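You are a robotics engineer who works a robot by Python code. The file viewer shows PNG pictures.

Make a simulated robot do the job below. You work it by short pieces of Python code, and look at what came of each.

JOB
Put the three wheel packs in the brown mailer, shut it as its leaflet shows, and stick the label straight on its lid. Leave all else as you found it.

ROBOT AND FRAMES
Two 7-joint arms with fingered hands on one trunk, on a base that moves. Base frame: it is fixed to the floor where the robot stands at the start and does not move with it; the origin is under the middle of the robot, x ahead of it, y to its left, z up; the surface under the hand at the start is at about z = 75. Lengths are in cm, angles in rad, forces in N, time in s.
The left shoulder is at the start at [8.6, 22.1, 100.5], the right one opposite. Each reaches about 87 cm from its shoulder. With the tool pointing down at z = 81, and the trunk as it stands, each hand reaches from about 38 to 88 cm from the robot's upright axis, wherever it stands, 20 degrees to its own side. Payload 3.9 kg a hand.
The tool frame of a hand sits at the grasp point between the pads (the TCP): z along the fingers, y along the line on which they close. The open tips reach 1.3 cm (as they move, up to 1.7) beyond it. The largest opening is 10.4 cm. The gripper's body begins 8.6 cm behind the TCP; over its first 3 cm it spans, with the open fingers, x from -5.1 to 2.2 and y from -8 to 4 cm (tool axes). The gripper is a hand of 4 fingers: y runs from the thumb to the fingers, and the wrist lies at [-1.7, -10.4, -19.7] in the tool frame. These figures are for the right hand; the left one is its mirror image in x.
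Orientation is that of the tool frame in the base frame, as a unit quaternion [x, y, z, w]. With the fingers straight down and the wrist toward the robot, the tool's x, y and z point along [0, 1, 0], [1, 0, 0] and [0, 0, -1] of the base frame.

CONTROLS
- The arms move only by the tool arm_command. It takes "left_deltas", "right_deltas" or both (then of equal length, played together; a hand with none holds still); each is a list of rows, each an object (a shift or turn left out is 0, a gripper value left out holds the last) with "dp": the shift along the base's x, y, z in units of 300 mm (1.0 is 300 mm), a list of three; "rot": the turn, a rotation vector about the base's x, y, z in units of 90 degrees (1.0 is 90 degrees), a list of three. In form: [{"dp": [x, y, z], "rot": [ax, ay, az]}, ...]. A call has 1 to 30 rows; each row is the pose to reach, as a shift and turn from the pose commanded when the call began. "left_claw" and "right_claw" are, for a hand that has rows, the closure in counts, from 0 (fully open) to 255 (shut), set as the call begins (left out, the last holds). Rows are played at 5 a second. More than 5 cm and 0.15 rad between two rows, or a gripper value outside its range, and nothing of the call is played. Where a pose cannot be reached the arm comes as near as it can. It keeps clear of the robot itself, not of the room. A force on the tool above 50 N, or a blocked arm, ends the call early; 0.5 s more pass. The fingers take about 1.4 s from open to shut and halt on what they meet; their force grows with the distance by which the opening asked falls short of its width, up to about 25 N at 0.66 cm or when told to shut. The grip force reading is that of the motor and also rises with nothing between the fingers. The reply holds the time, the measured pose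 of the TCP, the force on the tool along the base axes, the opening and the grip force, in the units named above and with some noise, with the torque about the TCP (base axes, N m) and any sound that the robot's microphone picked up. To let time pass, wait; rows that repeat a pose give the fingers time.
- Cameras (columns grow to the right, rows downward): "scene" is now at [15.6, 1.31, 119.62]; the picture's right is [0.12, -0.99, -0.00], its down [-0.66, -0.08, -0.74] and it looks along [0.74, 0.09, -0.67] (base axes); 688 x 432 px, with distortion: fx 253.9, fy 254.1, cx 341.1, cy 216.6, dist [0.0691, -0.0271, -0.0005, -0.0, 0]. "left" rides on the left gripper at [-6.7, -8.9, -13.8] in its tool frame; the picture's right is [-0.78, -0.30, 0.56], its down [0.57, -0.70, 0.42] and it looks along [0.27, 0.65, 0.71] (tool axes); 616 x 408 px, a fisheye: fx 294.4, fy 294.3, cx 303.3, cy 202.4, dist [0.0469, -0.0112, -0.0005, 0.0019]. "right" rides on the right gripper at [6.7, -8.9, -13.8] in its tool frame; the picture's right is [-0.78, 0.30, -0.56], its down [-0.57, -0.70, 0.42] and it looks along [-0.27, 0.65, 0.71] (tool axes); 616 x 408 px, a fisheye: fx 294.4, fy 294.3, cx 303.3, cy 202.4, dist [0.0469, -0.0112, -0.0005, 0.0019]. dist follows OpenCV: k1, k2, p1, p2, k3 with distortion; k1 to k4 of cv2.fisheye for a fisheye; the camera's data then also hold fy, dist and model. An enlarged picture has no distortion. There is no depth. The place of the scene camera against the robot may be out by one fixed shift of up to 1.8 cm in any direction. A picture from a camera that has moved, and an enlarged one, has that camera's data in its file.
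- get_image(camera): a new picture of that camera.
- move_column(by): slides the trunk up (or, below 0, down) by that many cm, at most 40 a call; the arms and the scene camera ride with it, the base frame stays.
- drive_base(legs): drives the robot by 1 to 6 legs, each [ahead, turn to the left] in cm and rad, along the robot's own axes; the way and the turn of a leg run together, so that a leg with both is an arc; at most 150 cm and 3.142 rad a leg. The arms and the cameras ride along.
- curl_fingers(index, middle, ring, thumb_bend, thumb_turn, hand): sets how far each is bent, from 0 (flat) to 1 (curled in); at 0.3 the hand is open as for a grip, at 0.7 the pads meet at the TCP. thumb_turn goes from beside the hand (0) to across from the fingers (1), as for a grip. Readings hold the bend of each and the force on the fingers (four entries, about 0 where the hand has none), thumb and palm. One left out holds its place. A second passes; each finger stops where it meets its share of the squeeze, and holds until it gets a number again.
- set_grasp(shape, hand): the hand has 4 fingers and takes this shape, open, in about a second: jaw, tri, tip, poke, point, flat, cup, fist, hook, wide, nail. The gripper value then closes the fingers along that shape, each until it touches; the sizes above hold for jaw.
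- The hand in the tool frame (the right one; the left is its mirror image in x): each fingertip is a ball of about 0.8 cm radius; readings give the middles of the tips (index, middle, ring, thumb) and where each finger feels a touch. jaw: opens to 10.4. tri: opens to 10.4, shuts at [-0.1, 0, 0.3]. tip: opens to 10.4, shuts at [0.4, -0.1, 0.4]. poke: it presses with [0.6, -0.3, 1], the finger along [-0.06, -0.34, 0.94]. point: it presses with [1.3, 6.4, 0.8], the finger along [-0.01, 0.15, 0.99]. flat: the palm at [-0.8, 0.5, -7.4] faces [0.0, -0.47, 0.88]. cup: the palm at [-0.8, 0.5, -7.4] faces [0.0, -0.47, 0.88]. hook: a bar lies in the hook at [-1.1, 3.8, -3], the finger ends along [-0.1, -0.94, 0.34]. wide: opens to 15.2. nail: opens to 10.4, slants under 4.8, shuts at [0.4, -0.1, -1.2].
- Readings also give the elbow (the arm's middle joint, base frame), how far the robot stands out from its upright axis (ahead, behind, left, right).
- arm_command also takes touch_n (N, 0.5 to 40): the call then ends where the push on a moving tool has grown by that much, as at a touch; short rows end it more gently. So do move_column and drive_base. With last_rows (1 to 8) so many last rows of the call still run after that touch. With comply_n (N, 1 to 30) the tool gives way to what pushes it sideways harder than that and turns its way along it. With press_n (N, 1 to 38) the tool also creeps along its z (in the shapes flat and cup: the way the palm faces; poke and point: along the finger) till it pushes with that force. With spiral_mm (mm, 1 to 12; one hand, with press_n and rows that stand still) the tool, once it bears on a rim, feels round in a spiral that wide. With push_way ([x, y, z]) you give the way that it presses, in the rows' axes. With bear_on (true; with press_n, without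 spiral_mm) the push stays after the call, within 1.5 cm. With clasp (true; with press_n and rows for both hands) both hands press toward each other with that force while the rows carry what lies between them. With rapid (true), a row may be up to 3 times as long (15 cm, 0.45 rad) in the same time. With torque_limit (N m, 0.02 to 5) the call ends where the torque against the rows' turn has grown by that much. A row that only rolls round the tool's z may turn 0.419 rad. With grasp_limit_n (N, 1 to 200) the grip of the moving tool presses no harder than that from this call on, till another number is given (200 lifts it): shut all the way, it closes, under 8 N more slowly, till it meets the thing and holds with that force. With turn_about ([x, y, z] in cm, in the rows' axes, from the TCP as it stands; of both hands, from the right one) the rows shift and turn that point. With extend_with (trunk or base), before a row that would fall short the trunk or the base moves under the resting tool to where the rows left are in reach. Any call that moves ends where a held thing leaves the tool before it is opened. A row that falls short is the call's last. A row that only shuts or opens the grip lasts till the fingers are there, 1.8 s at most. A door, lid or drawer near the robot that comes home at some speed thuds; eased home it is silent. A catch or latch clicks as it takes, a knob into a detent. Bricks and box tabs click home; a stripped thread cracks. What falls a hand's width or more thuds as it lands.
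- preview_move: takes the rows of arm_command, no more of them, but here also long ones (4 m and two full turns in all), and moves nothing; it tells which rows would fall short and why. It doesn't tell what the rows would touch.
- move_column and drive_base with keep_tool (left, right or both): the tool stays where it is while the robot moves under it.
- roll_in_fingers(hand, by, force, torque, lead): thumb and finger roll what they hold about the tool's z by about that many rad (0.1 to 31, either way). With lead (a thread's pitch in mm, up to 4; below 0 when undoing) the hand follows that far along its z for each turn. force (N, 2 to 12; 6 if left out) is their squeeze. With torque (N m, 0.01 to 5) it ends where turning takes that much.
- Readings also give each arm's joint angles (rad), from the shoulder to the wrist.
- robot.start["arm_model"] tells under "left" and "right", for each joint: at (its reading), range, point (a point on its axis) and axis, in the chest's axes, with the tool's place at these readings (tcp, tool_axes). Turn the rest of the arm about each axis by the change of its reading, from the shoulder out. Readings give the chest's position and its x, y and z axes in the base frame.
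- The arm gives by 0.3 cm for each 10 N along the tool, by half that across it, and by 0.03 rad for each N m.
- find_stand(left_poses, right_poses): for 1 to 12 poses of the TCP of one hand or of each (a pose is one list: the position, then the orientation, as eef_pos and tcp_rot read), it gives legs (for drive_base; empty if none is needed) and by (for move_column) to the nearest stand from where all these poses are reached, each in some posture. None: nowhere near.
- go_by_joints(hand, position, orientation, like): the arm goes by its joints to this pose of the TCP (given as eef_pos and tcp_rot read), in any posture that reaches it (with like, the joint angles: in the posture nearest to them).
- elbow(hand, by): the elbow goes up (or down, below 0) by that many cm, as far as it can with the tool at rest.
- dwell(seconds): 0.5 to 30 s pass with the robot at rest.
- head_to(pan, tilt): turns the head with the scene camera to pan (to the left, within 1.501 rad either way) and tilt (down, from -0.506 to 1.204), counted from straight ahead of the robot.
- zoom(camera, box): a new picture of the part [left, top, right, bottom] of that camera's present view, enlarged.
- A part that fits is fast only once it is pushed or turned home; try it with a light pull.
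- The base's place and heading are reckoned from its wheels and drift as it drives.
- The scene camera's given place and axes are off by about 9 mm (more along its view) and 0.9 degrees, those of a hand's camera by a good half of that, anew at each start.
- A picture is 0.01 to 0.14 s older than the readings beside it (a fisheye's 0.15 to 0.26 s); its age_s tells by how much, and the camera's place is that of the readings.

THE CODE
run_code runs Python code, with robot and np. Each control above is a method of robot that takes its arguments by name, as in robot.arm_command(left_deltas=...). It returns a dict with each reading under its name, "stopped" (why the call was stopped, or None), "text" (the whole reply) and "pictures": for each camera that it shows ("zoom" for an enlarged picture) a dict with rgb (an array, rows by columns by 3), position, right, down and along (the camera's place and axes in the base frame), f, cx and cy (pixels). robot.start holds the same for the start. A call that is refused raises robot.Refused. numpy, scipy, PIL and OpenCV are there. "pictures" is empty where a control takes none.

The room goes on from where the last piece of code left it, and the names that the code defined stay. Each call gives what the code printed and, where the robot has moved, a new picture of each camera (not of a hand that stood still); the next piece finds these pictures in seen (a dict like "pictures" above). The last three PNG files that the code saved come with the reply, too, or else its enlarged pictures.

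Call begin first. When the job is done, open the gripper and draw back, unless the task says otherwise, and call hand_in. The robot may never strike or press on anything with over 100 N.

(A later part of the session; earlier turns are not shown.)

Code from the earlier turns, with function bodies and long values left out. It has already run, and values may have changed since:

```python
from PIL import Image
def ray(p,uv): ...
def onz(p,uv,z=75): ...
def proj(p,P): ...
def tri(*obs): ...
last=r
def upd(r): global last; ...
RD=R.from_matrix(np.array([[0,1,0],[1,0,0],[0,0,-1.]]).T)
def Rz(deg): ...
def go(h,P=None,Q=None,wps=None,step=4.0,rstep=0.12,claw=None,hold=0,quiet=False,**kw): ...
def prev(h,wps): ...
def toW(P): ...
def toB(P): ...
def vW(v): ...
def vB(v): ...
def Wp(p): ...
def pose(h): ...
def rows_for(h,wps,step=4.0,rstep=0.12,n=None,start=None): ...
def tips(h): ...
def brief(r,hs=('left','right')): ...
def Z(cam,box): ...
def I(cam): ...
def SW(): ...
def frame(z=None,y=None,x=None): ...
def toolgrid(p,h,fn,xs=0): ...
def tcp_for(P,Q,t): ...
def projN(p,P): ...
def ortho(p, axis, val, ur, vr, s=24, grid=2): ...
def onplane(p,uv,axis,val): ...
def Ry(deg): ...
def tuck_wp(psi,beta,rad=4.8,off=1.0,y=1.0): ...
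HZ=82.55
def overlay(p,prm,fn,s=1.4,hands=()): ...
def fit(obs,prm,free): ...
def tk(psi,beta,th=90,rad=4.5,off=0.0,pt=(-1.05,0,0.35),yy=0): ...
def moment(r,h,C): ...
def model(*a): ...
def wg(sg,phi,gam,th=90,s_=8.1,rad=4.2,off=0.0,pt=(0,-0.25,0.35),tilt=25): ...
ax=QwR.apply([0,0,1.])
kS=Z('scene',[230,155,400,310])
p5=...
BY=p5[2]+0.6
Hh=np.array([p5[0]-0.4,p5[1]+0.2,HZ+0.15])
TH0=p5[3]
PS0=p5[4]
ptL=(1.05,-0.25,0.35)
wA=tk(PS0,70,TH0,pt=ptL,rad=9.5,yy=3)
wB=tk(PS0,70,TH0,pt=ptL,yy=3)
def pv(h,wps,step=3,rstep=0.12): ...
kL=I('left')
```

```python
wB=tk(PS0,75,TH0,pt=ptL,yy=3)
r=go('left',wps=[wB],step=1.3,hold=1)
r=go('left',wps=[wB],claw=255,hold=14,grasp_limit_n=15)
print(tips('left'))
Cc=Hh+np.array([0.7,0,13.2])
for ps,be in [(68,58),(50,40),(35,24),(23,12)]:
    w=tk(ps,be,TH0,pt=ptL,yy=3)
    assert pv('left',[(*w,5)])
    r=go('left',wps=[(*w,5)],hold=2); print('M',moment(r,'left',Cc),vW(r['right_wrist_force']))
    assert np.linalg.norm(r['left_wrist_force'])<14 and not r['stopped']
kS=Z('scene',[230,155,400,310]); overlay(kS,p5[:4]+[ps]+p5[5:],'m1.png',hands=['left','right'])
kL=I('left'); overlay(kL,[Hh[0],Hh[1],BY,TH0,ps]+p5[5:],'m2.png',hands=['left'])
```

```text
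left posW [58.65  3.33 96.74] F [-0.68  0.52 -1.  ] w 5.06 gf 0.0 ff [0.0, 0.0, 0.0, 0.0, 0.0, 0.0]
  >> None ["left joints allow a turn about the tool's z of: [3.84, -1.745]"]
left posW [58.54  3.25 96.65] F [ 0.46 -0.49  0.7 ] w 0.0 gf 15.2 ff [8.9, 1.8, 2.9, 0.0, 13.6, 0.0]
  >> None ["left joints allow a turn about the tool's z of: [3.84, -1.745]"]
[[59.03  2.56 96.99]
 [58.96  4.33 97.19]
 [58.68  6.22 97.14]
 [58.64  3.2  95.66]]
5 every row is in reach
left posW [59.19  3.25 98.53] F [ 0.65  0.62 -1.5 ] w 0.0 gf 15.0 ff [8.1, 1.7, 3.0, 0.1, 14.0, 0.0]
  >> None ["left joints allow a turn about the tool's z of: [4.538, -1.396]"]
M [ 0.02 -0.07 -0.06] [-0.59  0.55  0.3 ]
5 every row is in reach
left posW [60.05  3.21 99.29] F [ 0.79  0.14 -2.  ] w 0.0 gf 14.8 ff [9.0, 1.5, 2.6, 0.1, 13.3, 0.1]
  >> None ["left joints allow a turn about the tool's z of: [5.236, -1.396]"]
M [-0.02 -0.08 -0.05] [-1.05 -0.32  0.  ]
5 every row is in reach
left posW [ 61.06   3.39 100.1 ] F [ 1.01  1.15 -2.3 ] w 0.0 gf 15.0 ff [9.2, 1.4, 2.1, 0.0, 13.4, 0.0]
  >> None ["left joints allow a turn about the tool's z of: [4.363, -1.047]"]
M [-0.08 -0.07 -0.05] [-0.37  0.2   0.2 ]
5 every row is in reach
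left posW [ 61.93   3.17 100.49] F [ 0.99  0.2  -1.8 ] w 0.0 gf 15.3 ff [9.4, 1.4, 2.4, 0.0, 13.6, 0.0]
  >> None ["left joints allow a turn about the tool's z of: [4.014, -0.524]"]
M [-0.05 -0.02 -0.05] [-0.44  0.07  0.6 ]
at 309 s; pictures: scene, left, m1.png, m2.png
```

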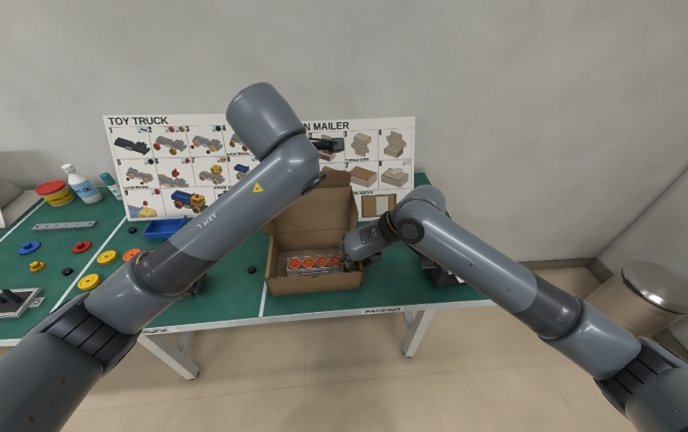

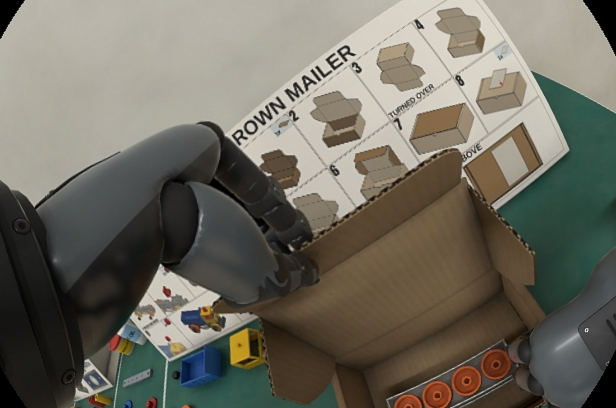

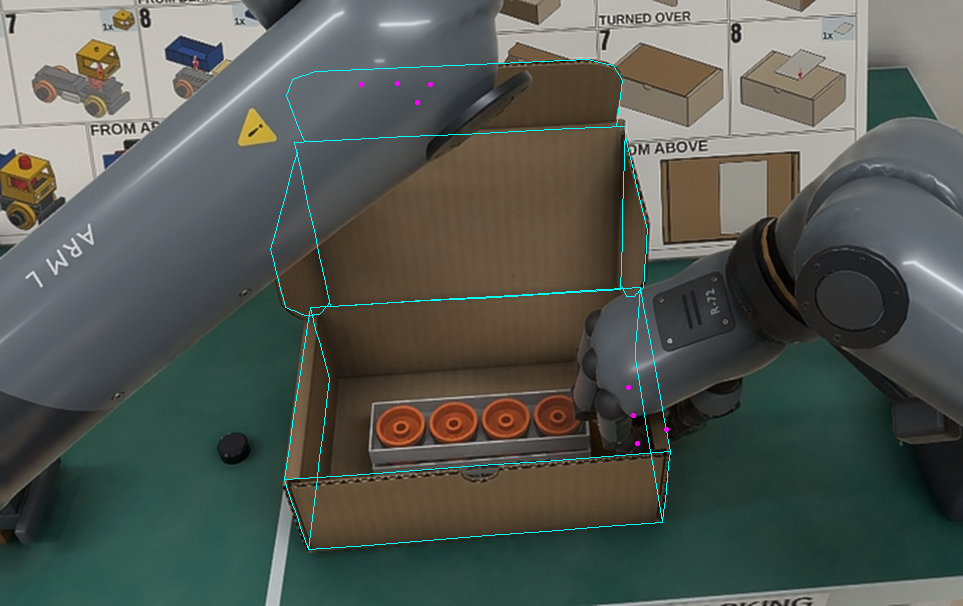

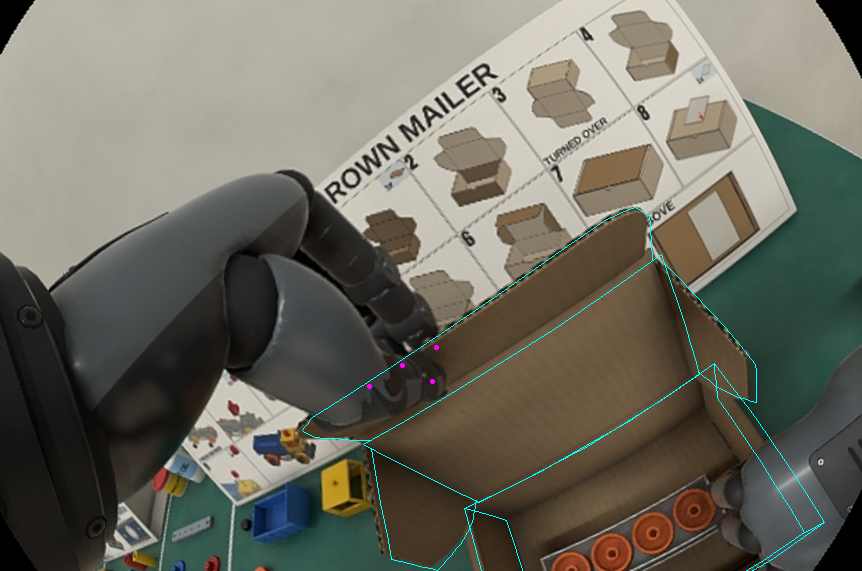

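```python
for ps,be in [(45,50),(70,72),(95,82),(75,66),(60,55)]:
    w=tk(ps,be,TH0,pt=ptL,yy=3)
    assert pv('left',[(*w,7)])
    r=go('left',wps=[(*w,7)],hold=2,quiet=True); print(ps,'M',moment(r,'left',Cc),vW(r['left_wrist_force']),vW(r['right_wrist_force']))
    assert np.linalg.norm(r['left_wrist_force'])<14 and not r['stopped']
r=go('left',wps=[w],claw=130,hold=4)
w2=tk(60,55,TH0,pt=ptL,yy=3,rad=10)
wps=[w2,((54,10,105),Ry(-30)*RD),((55,22,104),RD)]
assert pv('left',wps)
r=go('left',wps=wps,step=3,hold=1)
kS=Z('scene',[230,155,400,310]); kL=I('left')
```

```text
7 every row is in reach
45 M [ 0.07 -0.04  0.  ] [-0.8  -0.45 -1.6 ] [0.02 0.63 0.7 ]
7 every row is in reach
70 M [ 0.14  0.06 -0.02] [-0.38 -0.12  0.8 ] [-0.51 -0.05  1.2 ]
7 every row is in reach
95 M [0.15 0.09 0.03] [-0.87 -1.94  2.2 ] [ 0.69  1.15 -0.2 ]
7 every row is in reach
75 M [ 0.03  0.05 -0.07] [-0.34  1.46  1.7 ] [0.99 0.2  0.  ]
7 every row is in reach
60 M [ 0.03  0.01 -0.09] [-0.45  1.12 -0.4 ] [-0.22 -1.32 -0.4 ]
left posW [59.41  3.18 98.78] F [-0.11 -0.66  0.4 ] w 4.57 gf 0.1 ff [0.0, 0.0, 0.0, 0.0, 0.0, 0.0]
  >> None ["left joints allow a turn about the tool's z of: [5.061, -1.396]"]
11 every row is in reach
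left posW [ 55.03  22.17 104.16] F [-1.1   0.19 -0.5 ] w 5.07 gf 0.2 ff [0.1, 0.0, 0.0, 0.1, 0.0, 0.1]
  >> None ["left joints allow a turn about the tool's z of: [3.665, -2.618]"]
at 323 s; pictures: scene, left, 312_zoom.png
```

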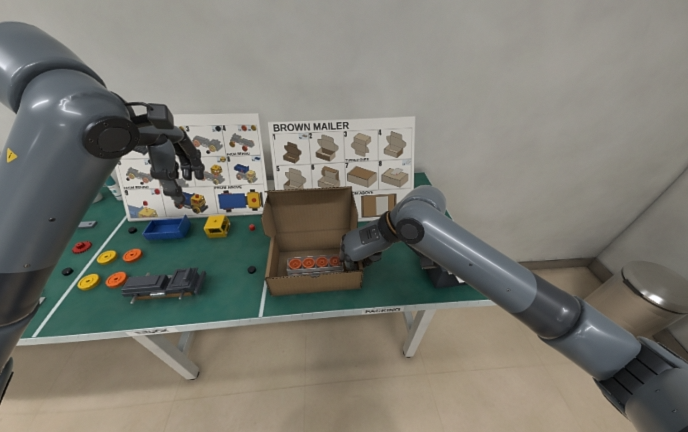

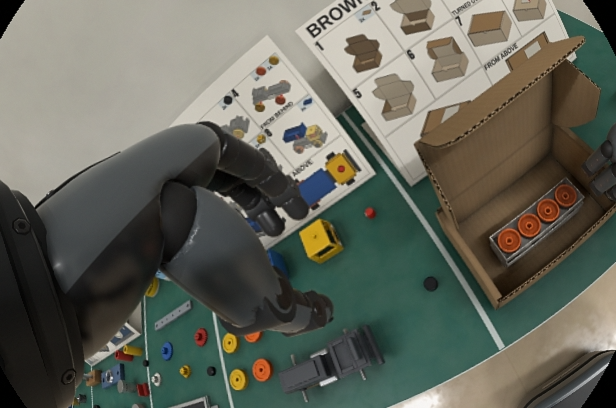

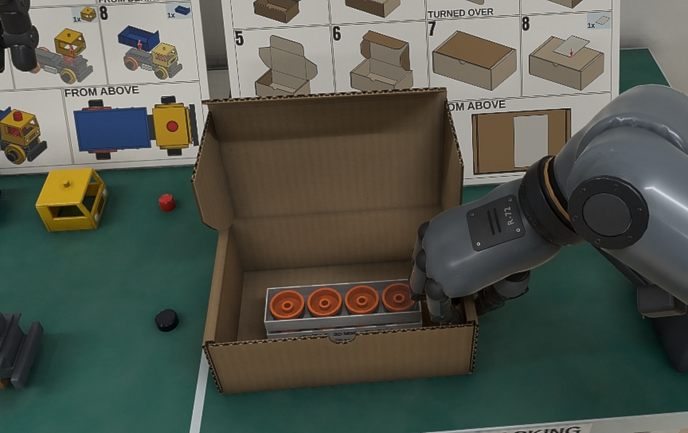

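```python
P,Q=pose('right')
r=go('right',P,Q,claw=165,hold=5)
wps=[(P-5.5*ax,Q,4),((46,-20,94),Q),((54,-30,98),frame(z=(0,0.6,-0.8),y=(1,0,0)))]
assert pv('right',wps)
r=go('right',wps=wps,step=3,hold=1)
r=upd(robot.set_grasp(shape='point',hand='right'))
r=upd(robot.set_grasp(shape='point',hand='left'))
r=upd(robot.dwell(seconds=1))
print(r['left_fingertips'],r['right_fingertips'])
kS=Z('scene',[230,155,400,310])
```

```text
right posW [52.16 -8.87 81.02] F [-0.11 -0.66 -0.8 ] w 3.66 gf 0.0 ff [0.1, 0.0, 0.1, 0.0, 0.1, 0.1]
  >> None ["right joints allow a turn about the tool's z of: [2.269, -3.142]"]
25 every row is in reach
right posW [ 54.04 -29.96  98.1 ] F [-0.63  0.02 -0.3 ] w 3.66 gf 0.0 ff [0.0, 0.1, 0.0, 0.1, 0.0, 0.0]
  >> None ["right joints allow a turn about the tool's z of: [2.618, -2.269]"]
[[-1.21, 5.92, 0.3], [1.08, -0.68, -5.61], [3.05, -0.95, -6.21], [-1.75, 3.01, -2.75]] [[1.38, 6.32, -0.02], [-1.13, -0.69, -5.67], [-2.99, -1.04, -6.11], [1.75, 3.0, -2.69]]
at 335 s; pictures: scene, right, left, 321_zoom.png
```

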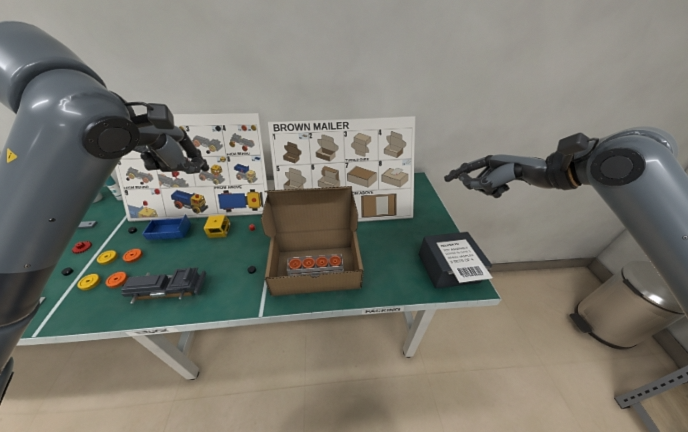

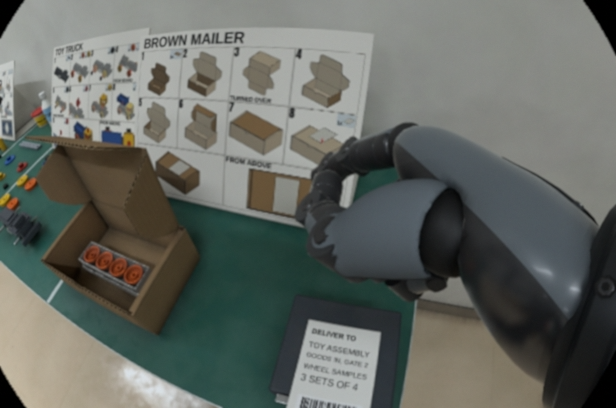

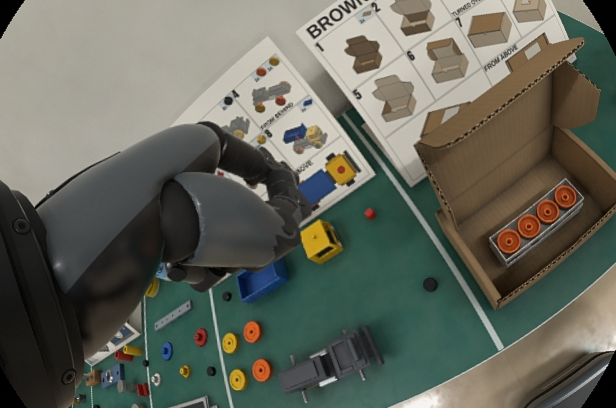

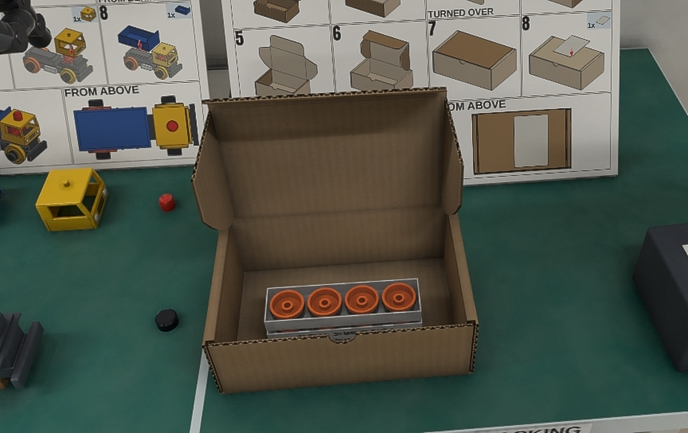

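```python
p6=fit([(kS,dict(FLt=(202,343),FRt=(479,321),FLb=(220,393),FRb=(471,372),RLt=(219,229),RRt=(457,213),CL=(209,102),CR=(446,89),WR=(462,166),VR=(462,205),WL=(192,180),VL=(202,223),EL=(228,98),ER=(424,88)))],[62,1,0,90,55,80,80],[0,1,2,3,4,5,6])
overlay(kS,p6,'m1.png')
BY=p6[2]+0.6; Hh=np.array([p6[0]-0.4,p6[1]+0.2,HZ]); TH0=92.5
tL=np.array(last['left_fingertips'][0]); tR=np.array(last['right_fingertips'][0])
def both(wl,wr,n=None,hold=0,check=True,**kw):
    rl=rows_for('left',wl,3,0.12,n); rr=rows_for('right',wr,3,0.12,n)
    m=max(len(rl),len(rr))+hold; rl+=[rl[-1]]*(m-len(rl)); rr+=[rr[-1]]*(m-len(rr)); assert m<=30,m
    if check:
        t=robot.preview_move(left_deltas=rl,right_deltas=rr)['text'].split('\n')[0]
        assert t.startswith('every row'),t
    r=upd(robot.arm_command(left_deltas=rl,right_deltas=rr,**kw)); brief(r); return r
def wl_(ph,off=0.95): return wg(1,ph,8,th=TH0,pt=tL,off=off,rad=4.3,tilt=30)
def wr_(ph,off=0.95): return wg(-1,ph,8,th=TH0,pt=tR,off=off,rad=4.3,tilt=30)
print(wl_(80,2),wr_(80,2))
r=both([(wl_(80,2)[0]+[0,8,4],wl_(80)[1]),wl_(80,2)],[(wr_(80,2)[0]+[0,-8,4],wr_(80)[1]),wr_(80,2)],hold=1)
print(tips('left')[0],tips('right')[0])
kS=Z('scene',[230,155,400,310]); overlay(kS,p6,'m1.png',hands=['left','right'])
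```

```text
fit [62.71, 1.18, -0.44, 93.76, 54.59, 80.54, 84.14, 0] rms 0.3
(array([52.76, 13.85, 89.91]), Rotation.from_matrix(array([[-0.07,  0.99,  0.12],
                            [ 0.49,  0.14, -0.86],
                            [-0.87, -0.  , -0.5 ]]))) (array([ 52.46, -10.9 ,  89.61]), Rotation.from_matrix(array([[ 0.07,  0.99,  0.12],
                            [ 0.5 , -0.14,  0.86],
                            [ 0.87,  0.  , -0.5 ]])))
left posW [52.72 14.03 90.  ] F [-0.54 -0.27 -0.9 ] w 0.03 gf 0.0 ff [0.0, 0.0, 0.0, 0.1, 0.0, 0.0]
right posW [ 52.44 -10.8   89.63] F [0.2  0.37 1.  ] w 0.0 gf 0.0 ff [0.0, 0.1, 0.0, 0.0, 0.0, 0.1]
  >> None ["left joints allow a turn about the tool's z of: [3.665, -2.094]", "right joints allow a turn about the tool's z of: [1.92, -0.524]"]
[58.7  14.03 90.9 ] [ 58.79 -11.    90.84]
at 338 s; pictures: scene, right, left, m1.png
```

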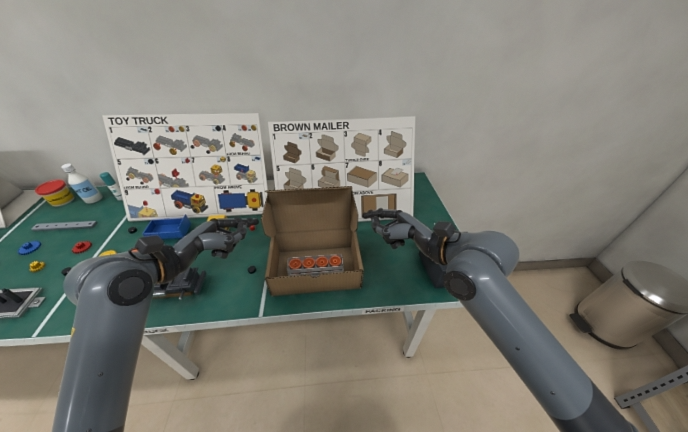

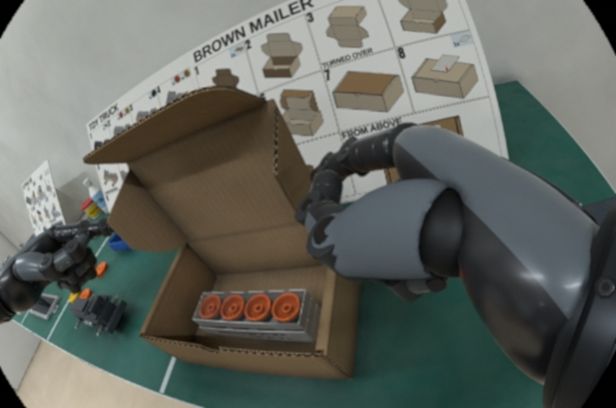

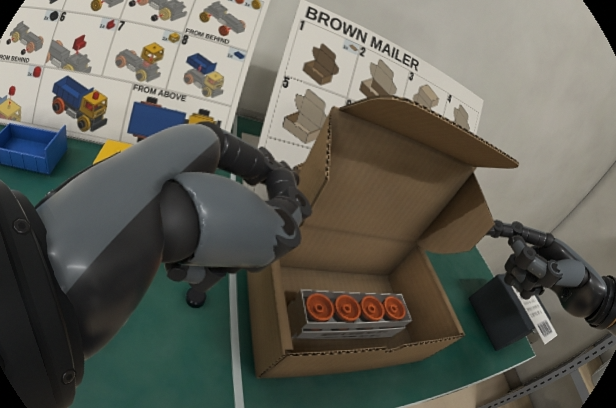

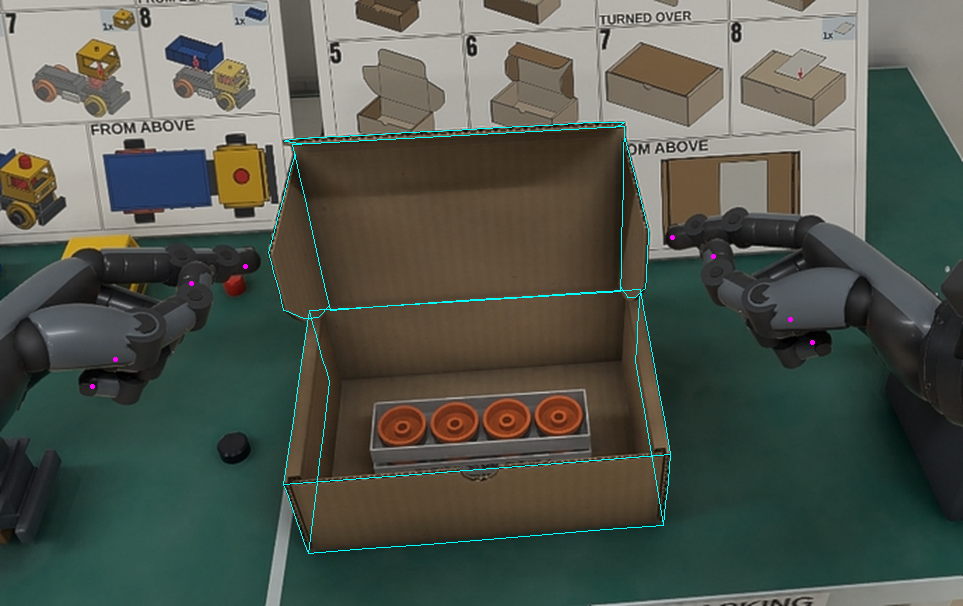

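```python
seq=[82,92,102,112,122,132]
r=both([(*wl_(p_),2) for p_ in seq],[(*wr_(p_),2) for p_ in seq],hold=3)
print(tips('left')[0],tips('right')[0])
kS=Z('scene',[230,155,400,310]); overlay(kS,p6[:5]+[132,132,0],'m1.png',hands=['left','right'])
```

```text
left posW [52.91  8.87 89.79] F [-0.01  1.04  0.5 ] w 9.6 gf 0.1 ff [1.1, 0.0, 0.0, 0.0, 0.0, 0.0]
right posW [52.45 -6.02 89.64] F [ 0.4  -0.61 -0.4 ] w 9.61 gf 0.1 ff [1.1, 0.1, 0.0, 0.0, 0.0, 0.0]
  >> None ["left joints allow a turn about the tool's z of: [3.84, -1.92]", "right joints allow a turn about the tool's z of: [1.92, -0.524]"]
[59.12  9.16 90.81] [58.71 -6.2  90.73]
at 342 s; pictures: scene, right, left, m1.png
```

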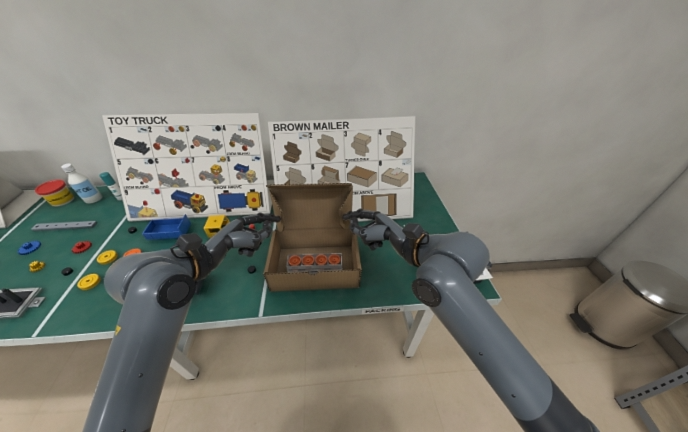

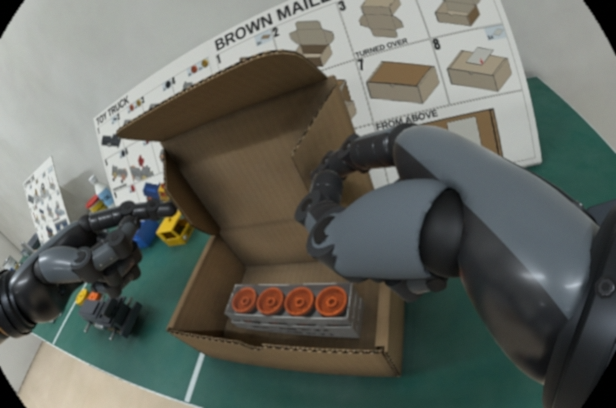

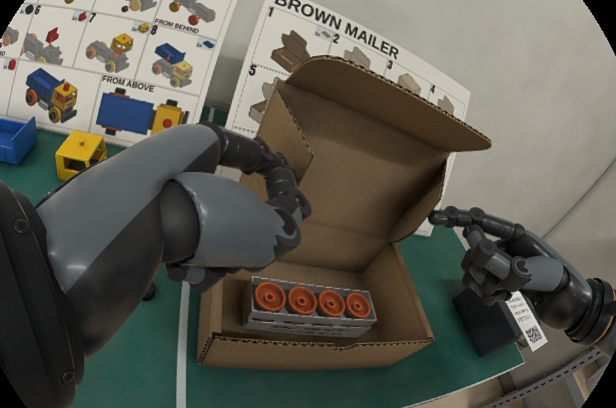

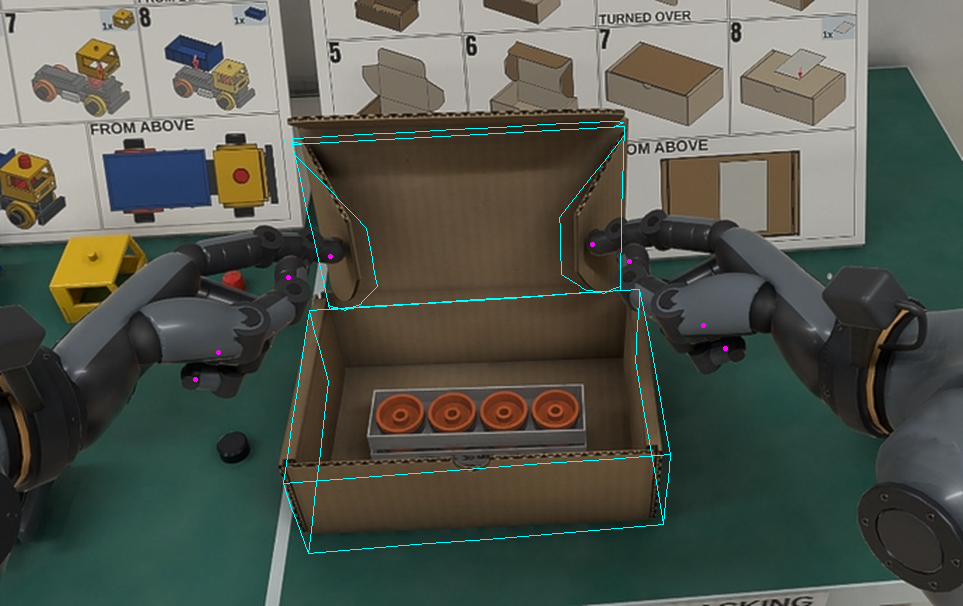

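```python
PL,QL=pose('left'); PR,QR=pose('right')
r=both([(PL+[0,-0.9,0],QL,3)],[(PR+[0,0.9,0],QR,3)],hold=4)
kS=Z('scene',[230,155,400,310]); overlay(kS,p6[:5]+[132,132,0],'m1.png',hands=['left','right'])
r=both([(PL+[-0.5,2.5,0],QL,6),(PL+[-0.5,9,1],QL,3)],[(PR+[-0.5,-2.5,0],QR,6),(PR+[-0.5,-9,1],QR,3)],hold=1)
r=upd(robot.set_grasp(shape='jaw',hand='left'))
kS=Z('scene',[230,155,400,310]); Image.fromarray(kS['rgb']).save('m2.png')
```

```text
left posW [52.84  7.99 89.79] F [ 0.47  2.23 -0.5 ] w 0.0 gf 0.1 ff [1.0, 0.0, 0.0, 0.0, 0.0, 0.1]
right posW [52.34 -5.17 89.62] F [-0.05 -0.85 -0.1 ] w 0.01 gf 0.0 ff [0.9, 0.0, 0.1, 0.0, 0.0, 0.1]
  >> None ["left joints allow a turn about the tool's z of: [3.84, -1.92]", "right joints allow a turn about the tool's z of: [1.92, -0.524]"]
left posW [52.51 17.84 90.87] F [-0.26 -0.18 -0.3 ] w 0.0 gf 0.1 ff [0.0, 0.1, 0.1, 0.0, 0.0, 0.0]
right posW [ 52.05 -15.15  90.56] F [0.18 0.79 0.4 ] w 0.01 gf 0.0 ff [0.0, 0.0, 0.1, 0.0, 0.1, 0.1]
  >> None ["left joints allow a turn about the tool's z of: [3.665, -2.967]", "right joints allow a turn about the tool's z of: [2.094, -3.665]"]
at 347 s; pictures: scene, right, left, m1.png, m2.png
```

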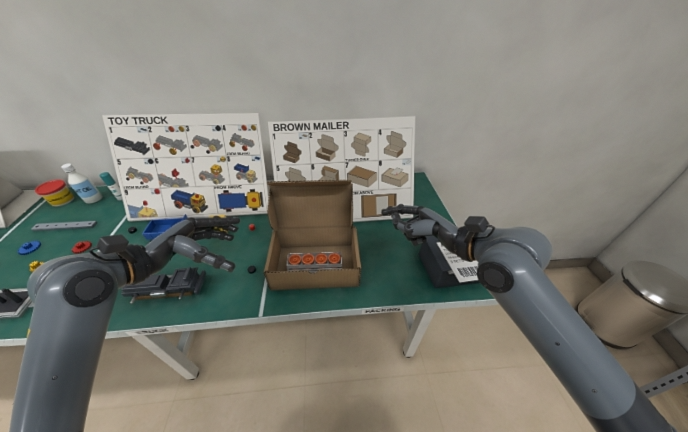

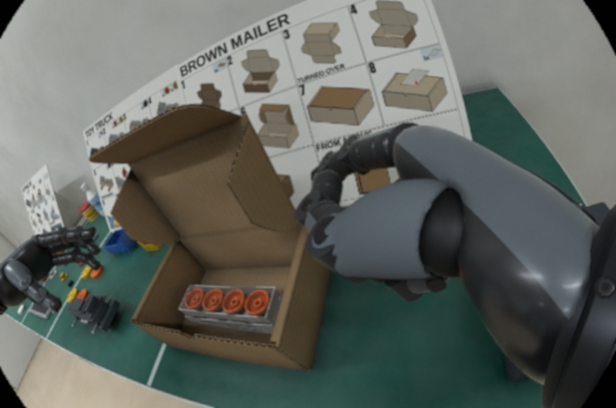

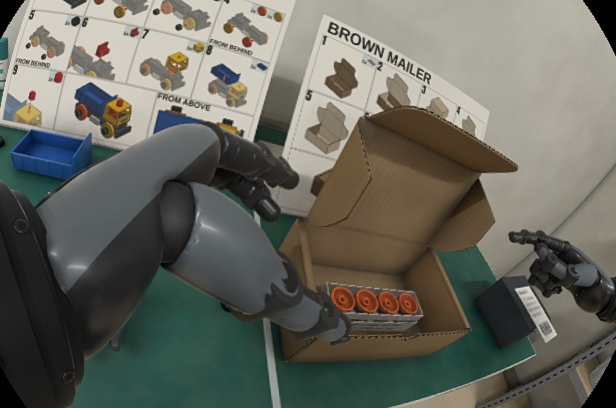

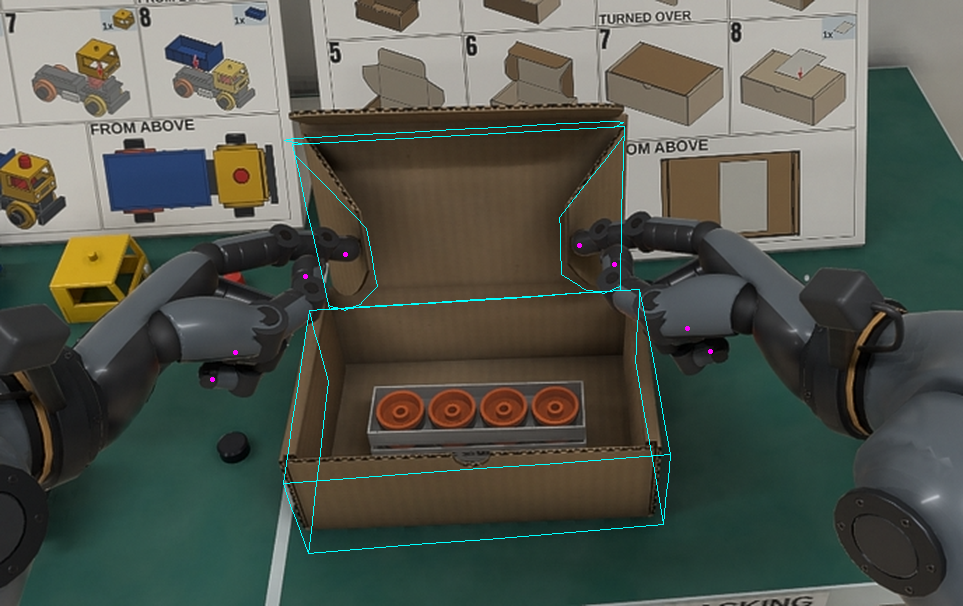

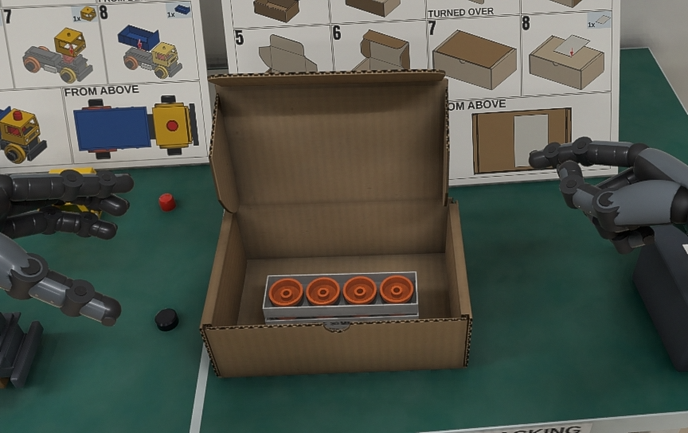

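```python
p7=fit([(kS,dict(FLt=(201,326),FRt=(473,316),FLb=(219,377),FRb=(466,365),RLt=(224,213),RRt=(458,202),CL=(215,88),CR=(446,80),WR=(448,145),VR=(448,184),WL=(216,153),VL=(222,194),EL=(228,76),ER=(424,71)))],[62,1,0,95,55,90,90],[0,1,2,3,4,5,6])
overlay(kS,p7,'m1.png')
BY=p7[2]+0.6; Hh=np.array([p7[0]-0.4,p7[1]+0.2,HZ])
r=upd(robot.curl_fingers(hand='left',index=0.65,middle=0.65,ring=0.65,thumb_bend=0.3)); r=upd(robot.dwell(seconds=1)); print(r['left_fingertips'])
thL=np.array(r['left_fingertips'][3])
def lidpt(th,s_,off,yy=0):
    t=np.radians(th); return Hh+Rz(BY).apply([-np.cos(t)*s_+np.sin(t)*off,yy,np.sin(t)*s_+np.cos(t)*off])
def lw(th,pitch,s_=10,off=0.95,yy=0.5):
    Q=Rz(BY)*Ry(pitch)*RD; return (tcp_for(lidpt(th,s_,off,yy),Q,thL),Q)
def QRp(gam,tilt):
    tt=np.radians(tilt); return Rz(BY-gam)*frame(z=(0,np.cos(tt),-np.sin(tt)),y=(1,0,0))
tR=np.array([1.38,6.32,0])
def rw(P,gam=22,tilt=40): Q=QRp(gam,tilt); return (tcp_for(P,Q,tR),Q)
def boxpt(x,y,z): return Hh+Rz(BY).apply([x,y,z])
A=lw(p7[3],22,off=2)
print(A[0])
wpsL=[((54,22,100),frame(z=(0,-0.6,-0.8),y=(1,0,0))),((62,14,107),RD),(A[0]+[0,0,11],A[1]),A]
pv('left',wpsL,step=4)
_=prev('left',wpsL+[lw(70,35),lw(50,45),lw(36,45),lw(0,10)])
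stop=rw(boxpt(-13.5-1.1,0.0,-1.8))
_=prev('right',[rw(boxpt(-18,-12,4)),stop,rw(boxpt(-15,0,7)),rw(boxpt(-12.8,0,3))])
```

```text
fit [63.95, 1.01, -2.56, 99.08, 59.2, 94.89, 92.44, 0] rms 0.26
[[-0.95, 2.62, 0.77], [1.12, 1.58, 0.37], [3.15, 1.56, 0.01], [-0.04, -6.06, 0.1]]
[72.77  1.43 89.93]
18 every row is in reach
left hand would fall short: row 3 (row 3: the arm is stretched; short by 0.4 cm and 0.017 rad; another posture of the arm reaches the last pose; with extend_with the robot looks for a place from which the rows are in reach)
left fingertips at the last pose, as now bent (base frame): [[67.6, -9.1, 81.3], [67.4, -6.9, 81.9], [68.0, -5.0, 82.3], [60.0, -5.5, 83.5]]
right hand would fall short: row 1 (row 1: joint 4 at its end (1 is at the shoulder); short by 3.5 cm and 0.07 rad; another posture of the arm reaches the last pose; with extend_with the robot looks for a place from which the rows are in reach)
right fingertips at the last pose, as now bent (base frame): [[57.2, -5.1, 85.3], [48.1, -5.0, 87.1], [46.8, -6.0, 86.0], [53.6, -4.2, 87.4]]
at 349 s; pictures: scene, left, m1.png
```

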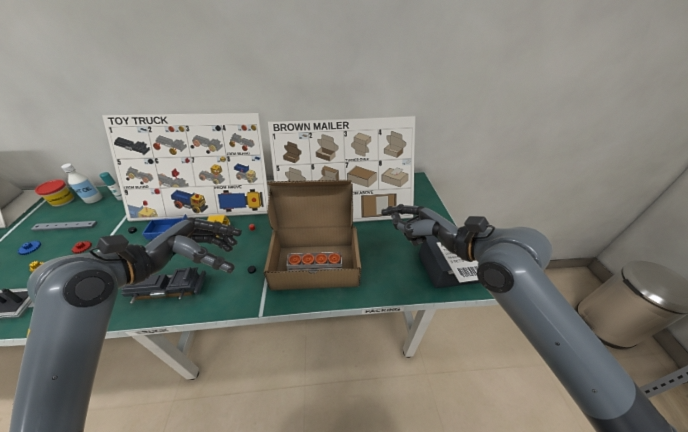

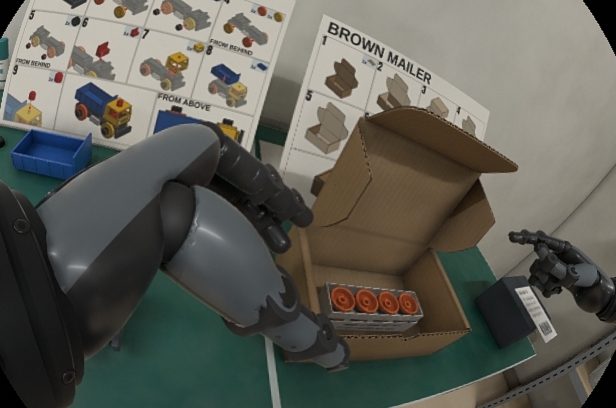

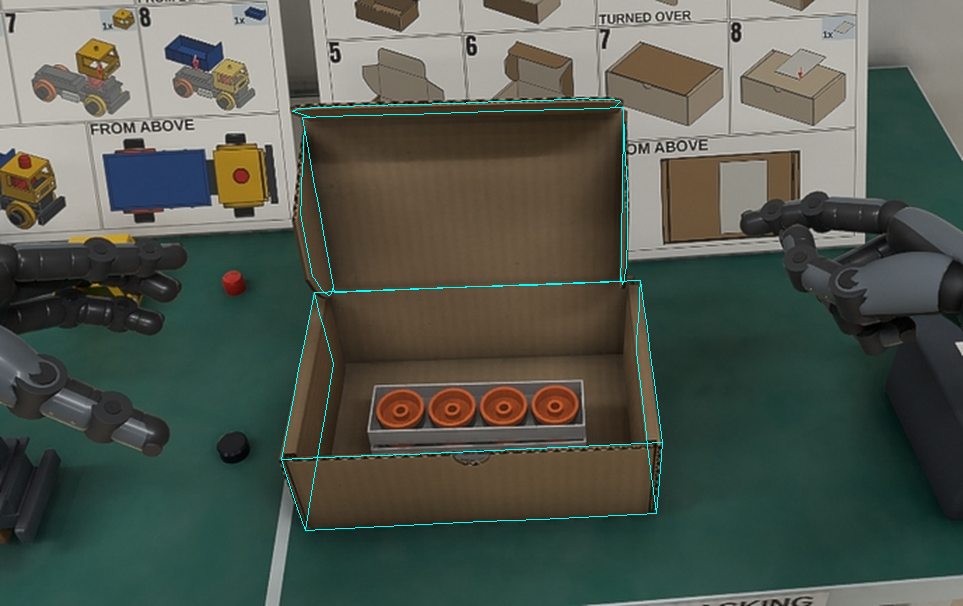

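```python
r=upd(robot.curl_fingers(hand='left',index=0.55,middle=0.55,ring=0.55,thumb_bend=0.48)); r=upd(robot.dwell(seconds=0.6)); print(r['left_fingertips'])
thL=np.array(r['left_fingertips'][3])
wpsR=[rw(boxpt(-11,-13,4.5),15,35),rw(boxpt(-14.5,-4,3.5)),rw(boxpt(-15.3,0,1.5)),rw(boxpt(-15.3,0,-1.9))]
assert pv('right',wpsR)
r=go('right',wps=wpsR,step=3,hold=1); print(tips('right'))
A=lw(p7[3],25,off=2)
wpsL=[((54,22,100),frame(z=(0,-0.6,-0.8),y=(1,0,0))),((62,14,106),RD),(A[0]+[-1,0,10],A[1])]
assert pv('left',wpsL+[A],step=4)
r=go('left',wps=wpsL,step=4,hold=1); print(tips('left'))
kS=Z('scene',[230,155,400,310]); overlay(kS,p7,'m1.png',hands=['left','right'])
```

```text
[[-0.99, 3.68, 0.78], [1.11, 2.71, 0.43], [3.23, 2.74, 0.05], [-0.29, -3.87, 0.31]]
12 every row is in reach
right posW [42.23  3.58 79.38] F [0.36 0.53 0.5 ] w 0.01 gf 0.1 ff [0.0, 0.0, 0.0, 0.1, 0.0, 0.0]
  >> None ["right joints allow a turn about the tool's z of: [0.524, -5.934]"]
[[48.37  1.79 80.36]
 [39.58 -0.8  82.16]
 [38.64 -2.06 81.02]
 [44.62  1.51 82.43]]
17 every row is in reach
left posW [ 69.75   1.65 100.77] F [0.54 0.27 0.8 ] w 6.01 gf 0.0 ff [0.1, 0.0, 0.0, 0.0, 0.0, 0.0]
  >> None ["left joints allow a turn about the tool's z of: [0.524, -0.349]"]
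[[ 72.72   0.55  98.51]
 [ 72.07   2.68  99.25]
 [ 72.34   4.78  99.59]
 [ 66.1    1.49 102.12]]
at 357 s; pictures: scene, right, left, m1.png
```

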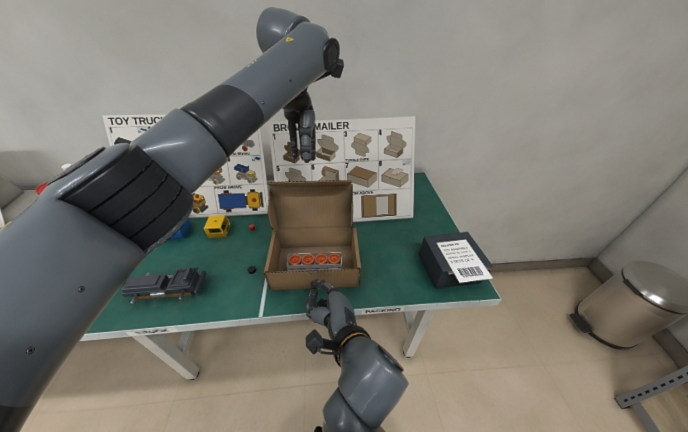

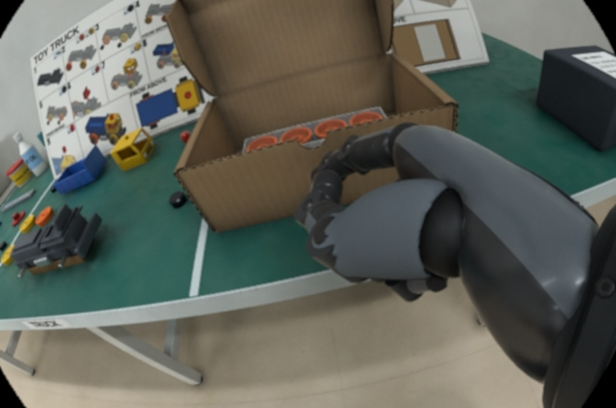

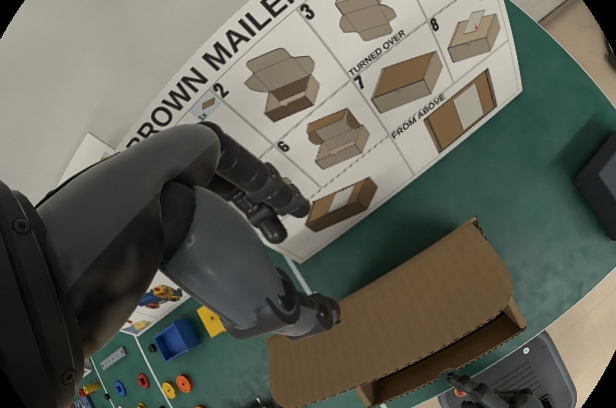

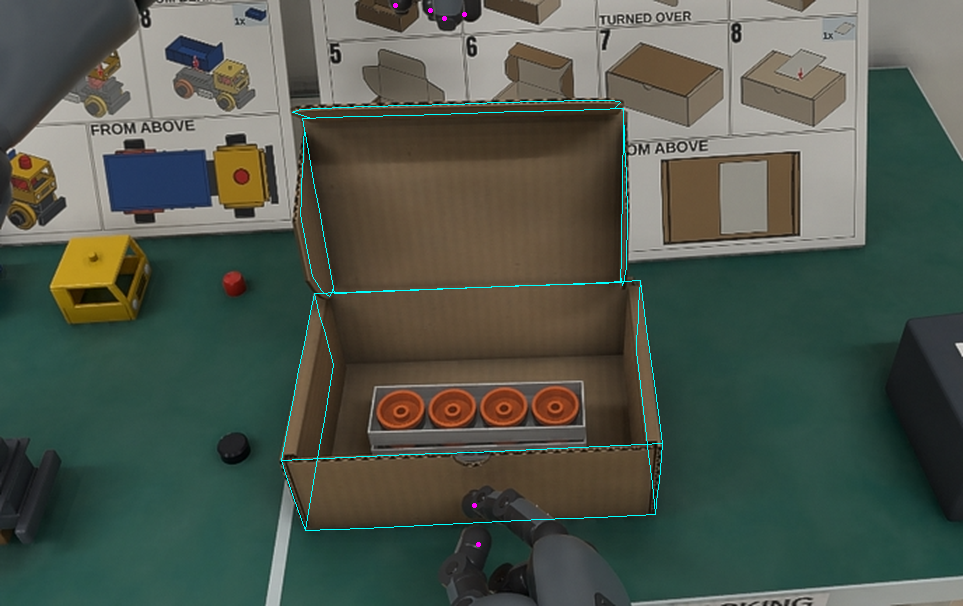

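```python
r=go('right',wps=[rw(boxpt(-14.5,0,-1.7))],step=1,hold=1)
wps=[(A[0]+[0.6,0,7],A[1]),(A[0]+[0.4,0,3],A[1]),A]
assert pv('left',wps,step=1)
r=go('left',wps=wps,step=1,touch_n=3); print(tips('left'))
assert not r['stopped']
for th in (90,81,72):
    r=go('left',wps=[(*lw(th,np.interp(th,[50,98],[40,25])),5)],hold=2); print(r['right_finger forces'])
kS=Z('scene',[230,155,400,310]); overlay(kS,p7[:3]+[th]+p7[4:],'m1.png',hands=['left','right'])
Image.fromarray(I('right')['rgb']).save('r.png')
```

```text
right posW [42.76  3.54 79.88] F [-0.76  0.08 -0.3 ] w 0.01 gf 0.0 ff [0.0, 0.0, 0.0, 0.1, 0.0, 0.0]
  >> None ["right joints allow a turn about the tool's z of: [0.524, -6.283]"]
13 every row is in reach
left posW [70.73  1.88 90.5 ] F [-0.1  -0.03 -0.2 ] w 6.01 gf 0.0 ff [0.0, 0.0, 0.1, 0.0, 0.0, 0.0]
  >> None ["left joints allow a turn about the tool's z of: [0.524, -0.349]"]
[[73.69  0.79 88.23]
 [73.03  2.92 88.96]
 [73.28  5.03 89.28]
 [67.08  1.7  91.87]]
left posW [68.18  1.81 91.27] F [ 0.12 -0.07  0.  ] w 6.1 gf 0.3 ff [0.0, 0.1, 0.0, 0.1, 0.5, 0.0]
  >> None ["left joints allow a turn about the tool's z of: [0.698, -0.524]"]
[0.3, 0.1, 0.1, 0.1, 0.1, 0.0]
left posW [66.4   1.78 90.73] F [1.05 0.32 0.1 ] w 5.85 gf 0.6 ff [0.0, 0.0, 0.0, 0.0, 1.7, 0.0]
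  >> None ["left joints allow a turn about the tool's z of: [0.873, -0.524]"]
[1.4, 0.1, 0.1, 0.0, 0.0, 0.0]
left posW [64.77  2.1  90.61] F [ 1.73 -0.2   2.  ] w 6.17 gf 0.6 ff [0.0, 0.0, 0.0, 0.0, 1.6, 0.0]
  >> None ["left joints allow a turn about the tool's z of: [0.873, -0.698]"]
[0.6, 0.0, 0.1, 0.0, 0.0, 0.1]
at 368 s; pictures: scene, right, left, m1.png, r.png
```

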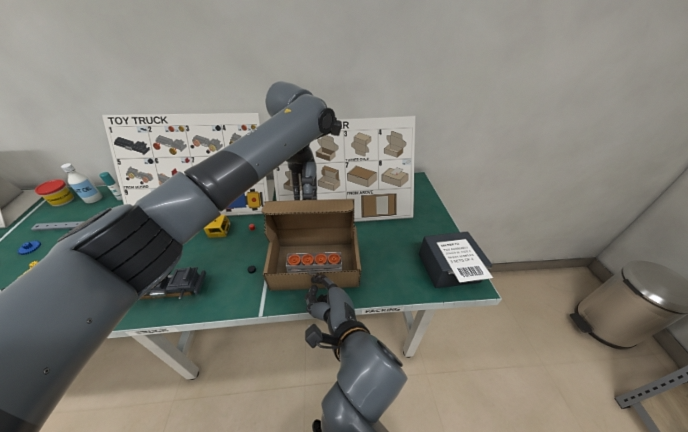

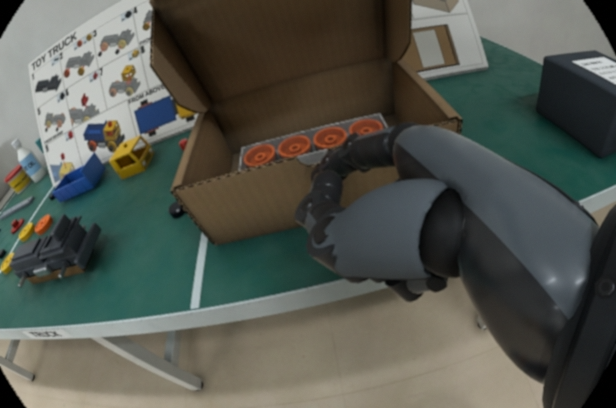

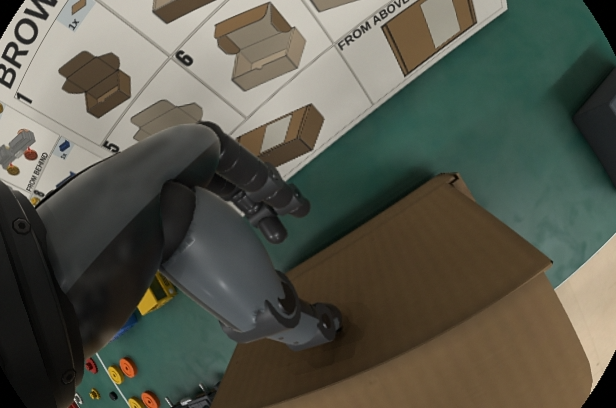

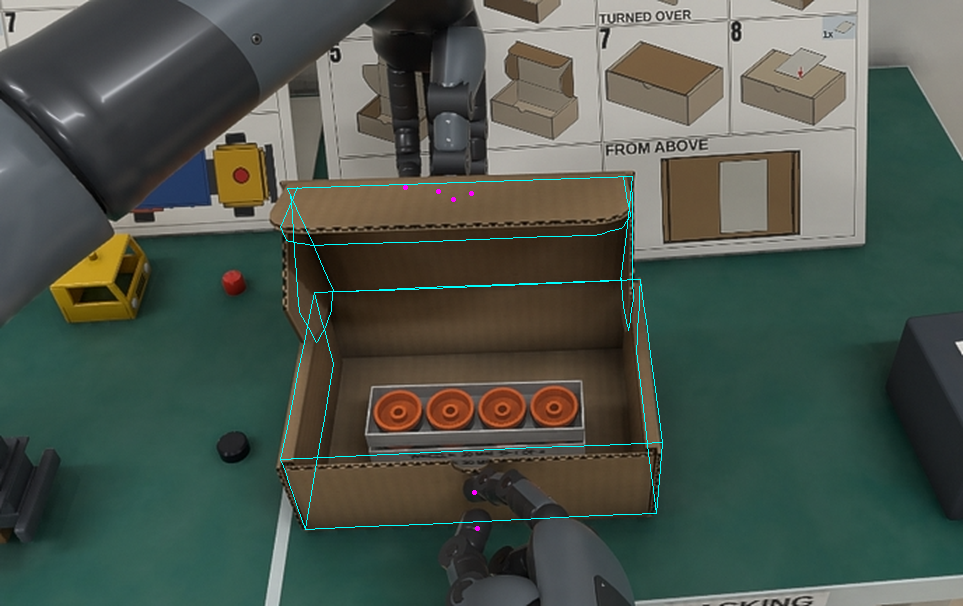

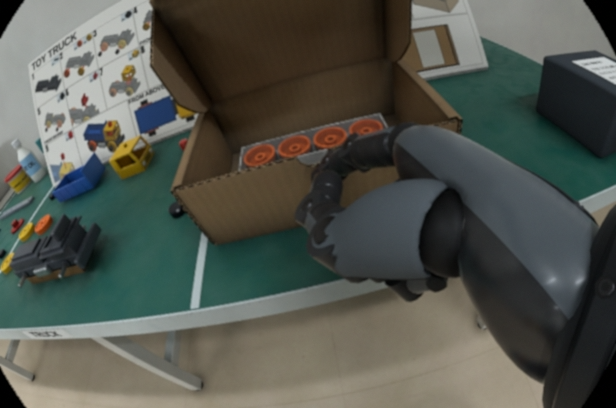

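```python
for th in (64,57,50):
    r=go('left',wps=[(*lw(th,np.interp(th,[50,98],[40,25])),4)],hold=2); print(r['right_finger forces'])
    if r['left_finger forces'][4]>4: break
kS=Z('scene',[230,175,400,310]); overlay(kS,p7[:3]+[th]+p7[4:],'m1.png',hands=['left','right'])
Image.fromarray(Z('right',[150,0,480,230])['rgb']).save('r.png')
```

```text
left posW [63.39  2.03 90.02] F [2.04 0.52 1.6 ] w 6.13 gf 0.5 ff [0.1, 0.0, 0.0, 0.0, 2.4, 0.0]
  >> None ["left joints allow a turn about the tool's z of: [1.047, -0.698]"]
[1.4, 0.0, 0.0, 0.0, 0.0, 0.0]
left posW [62.32  2.07 89.31] F [1.57 0.69 1.7 ] w 6.21 gf 1.3 ff [0.1, 0.0, 0.0, 0.1, 2.5, 0.0]
  >> None ["left joints allow a turn about the tool's z of: [1.047, -0.698]"]
[2.8, 0.0, 0.0, 0.0, 0.0, 0.1]
left posW [60.97  2.02 88.71] F [ 2.59 -0.25  1.4 ] w 6.21 gf 0.7 ff [0.0, 0.1, 0.0, 0.0, 2.4, 0.1]
  >> None ["left joints allow a turn about the tool's z of: [1.047, -0.873]"]
[3.0, 0.0, 0.0, 0.0, 0.1, 0.0]
at 373 s; pictures: scene, left, m1.png, r.png
```

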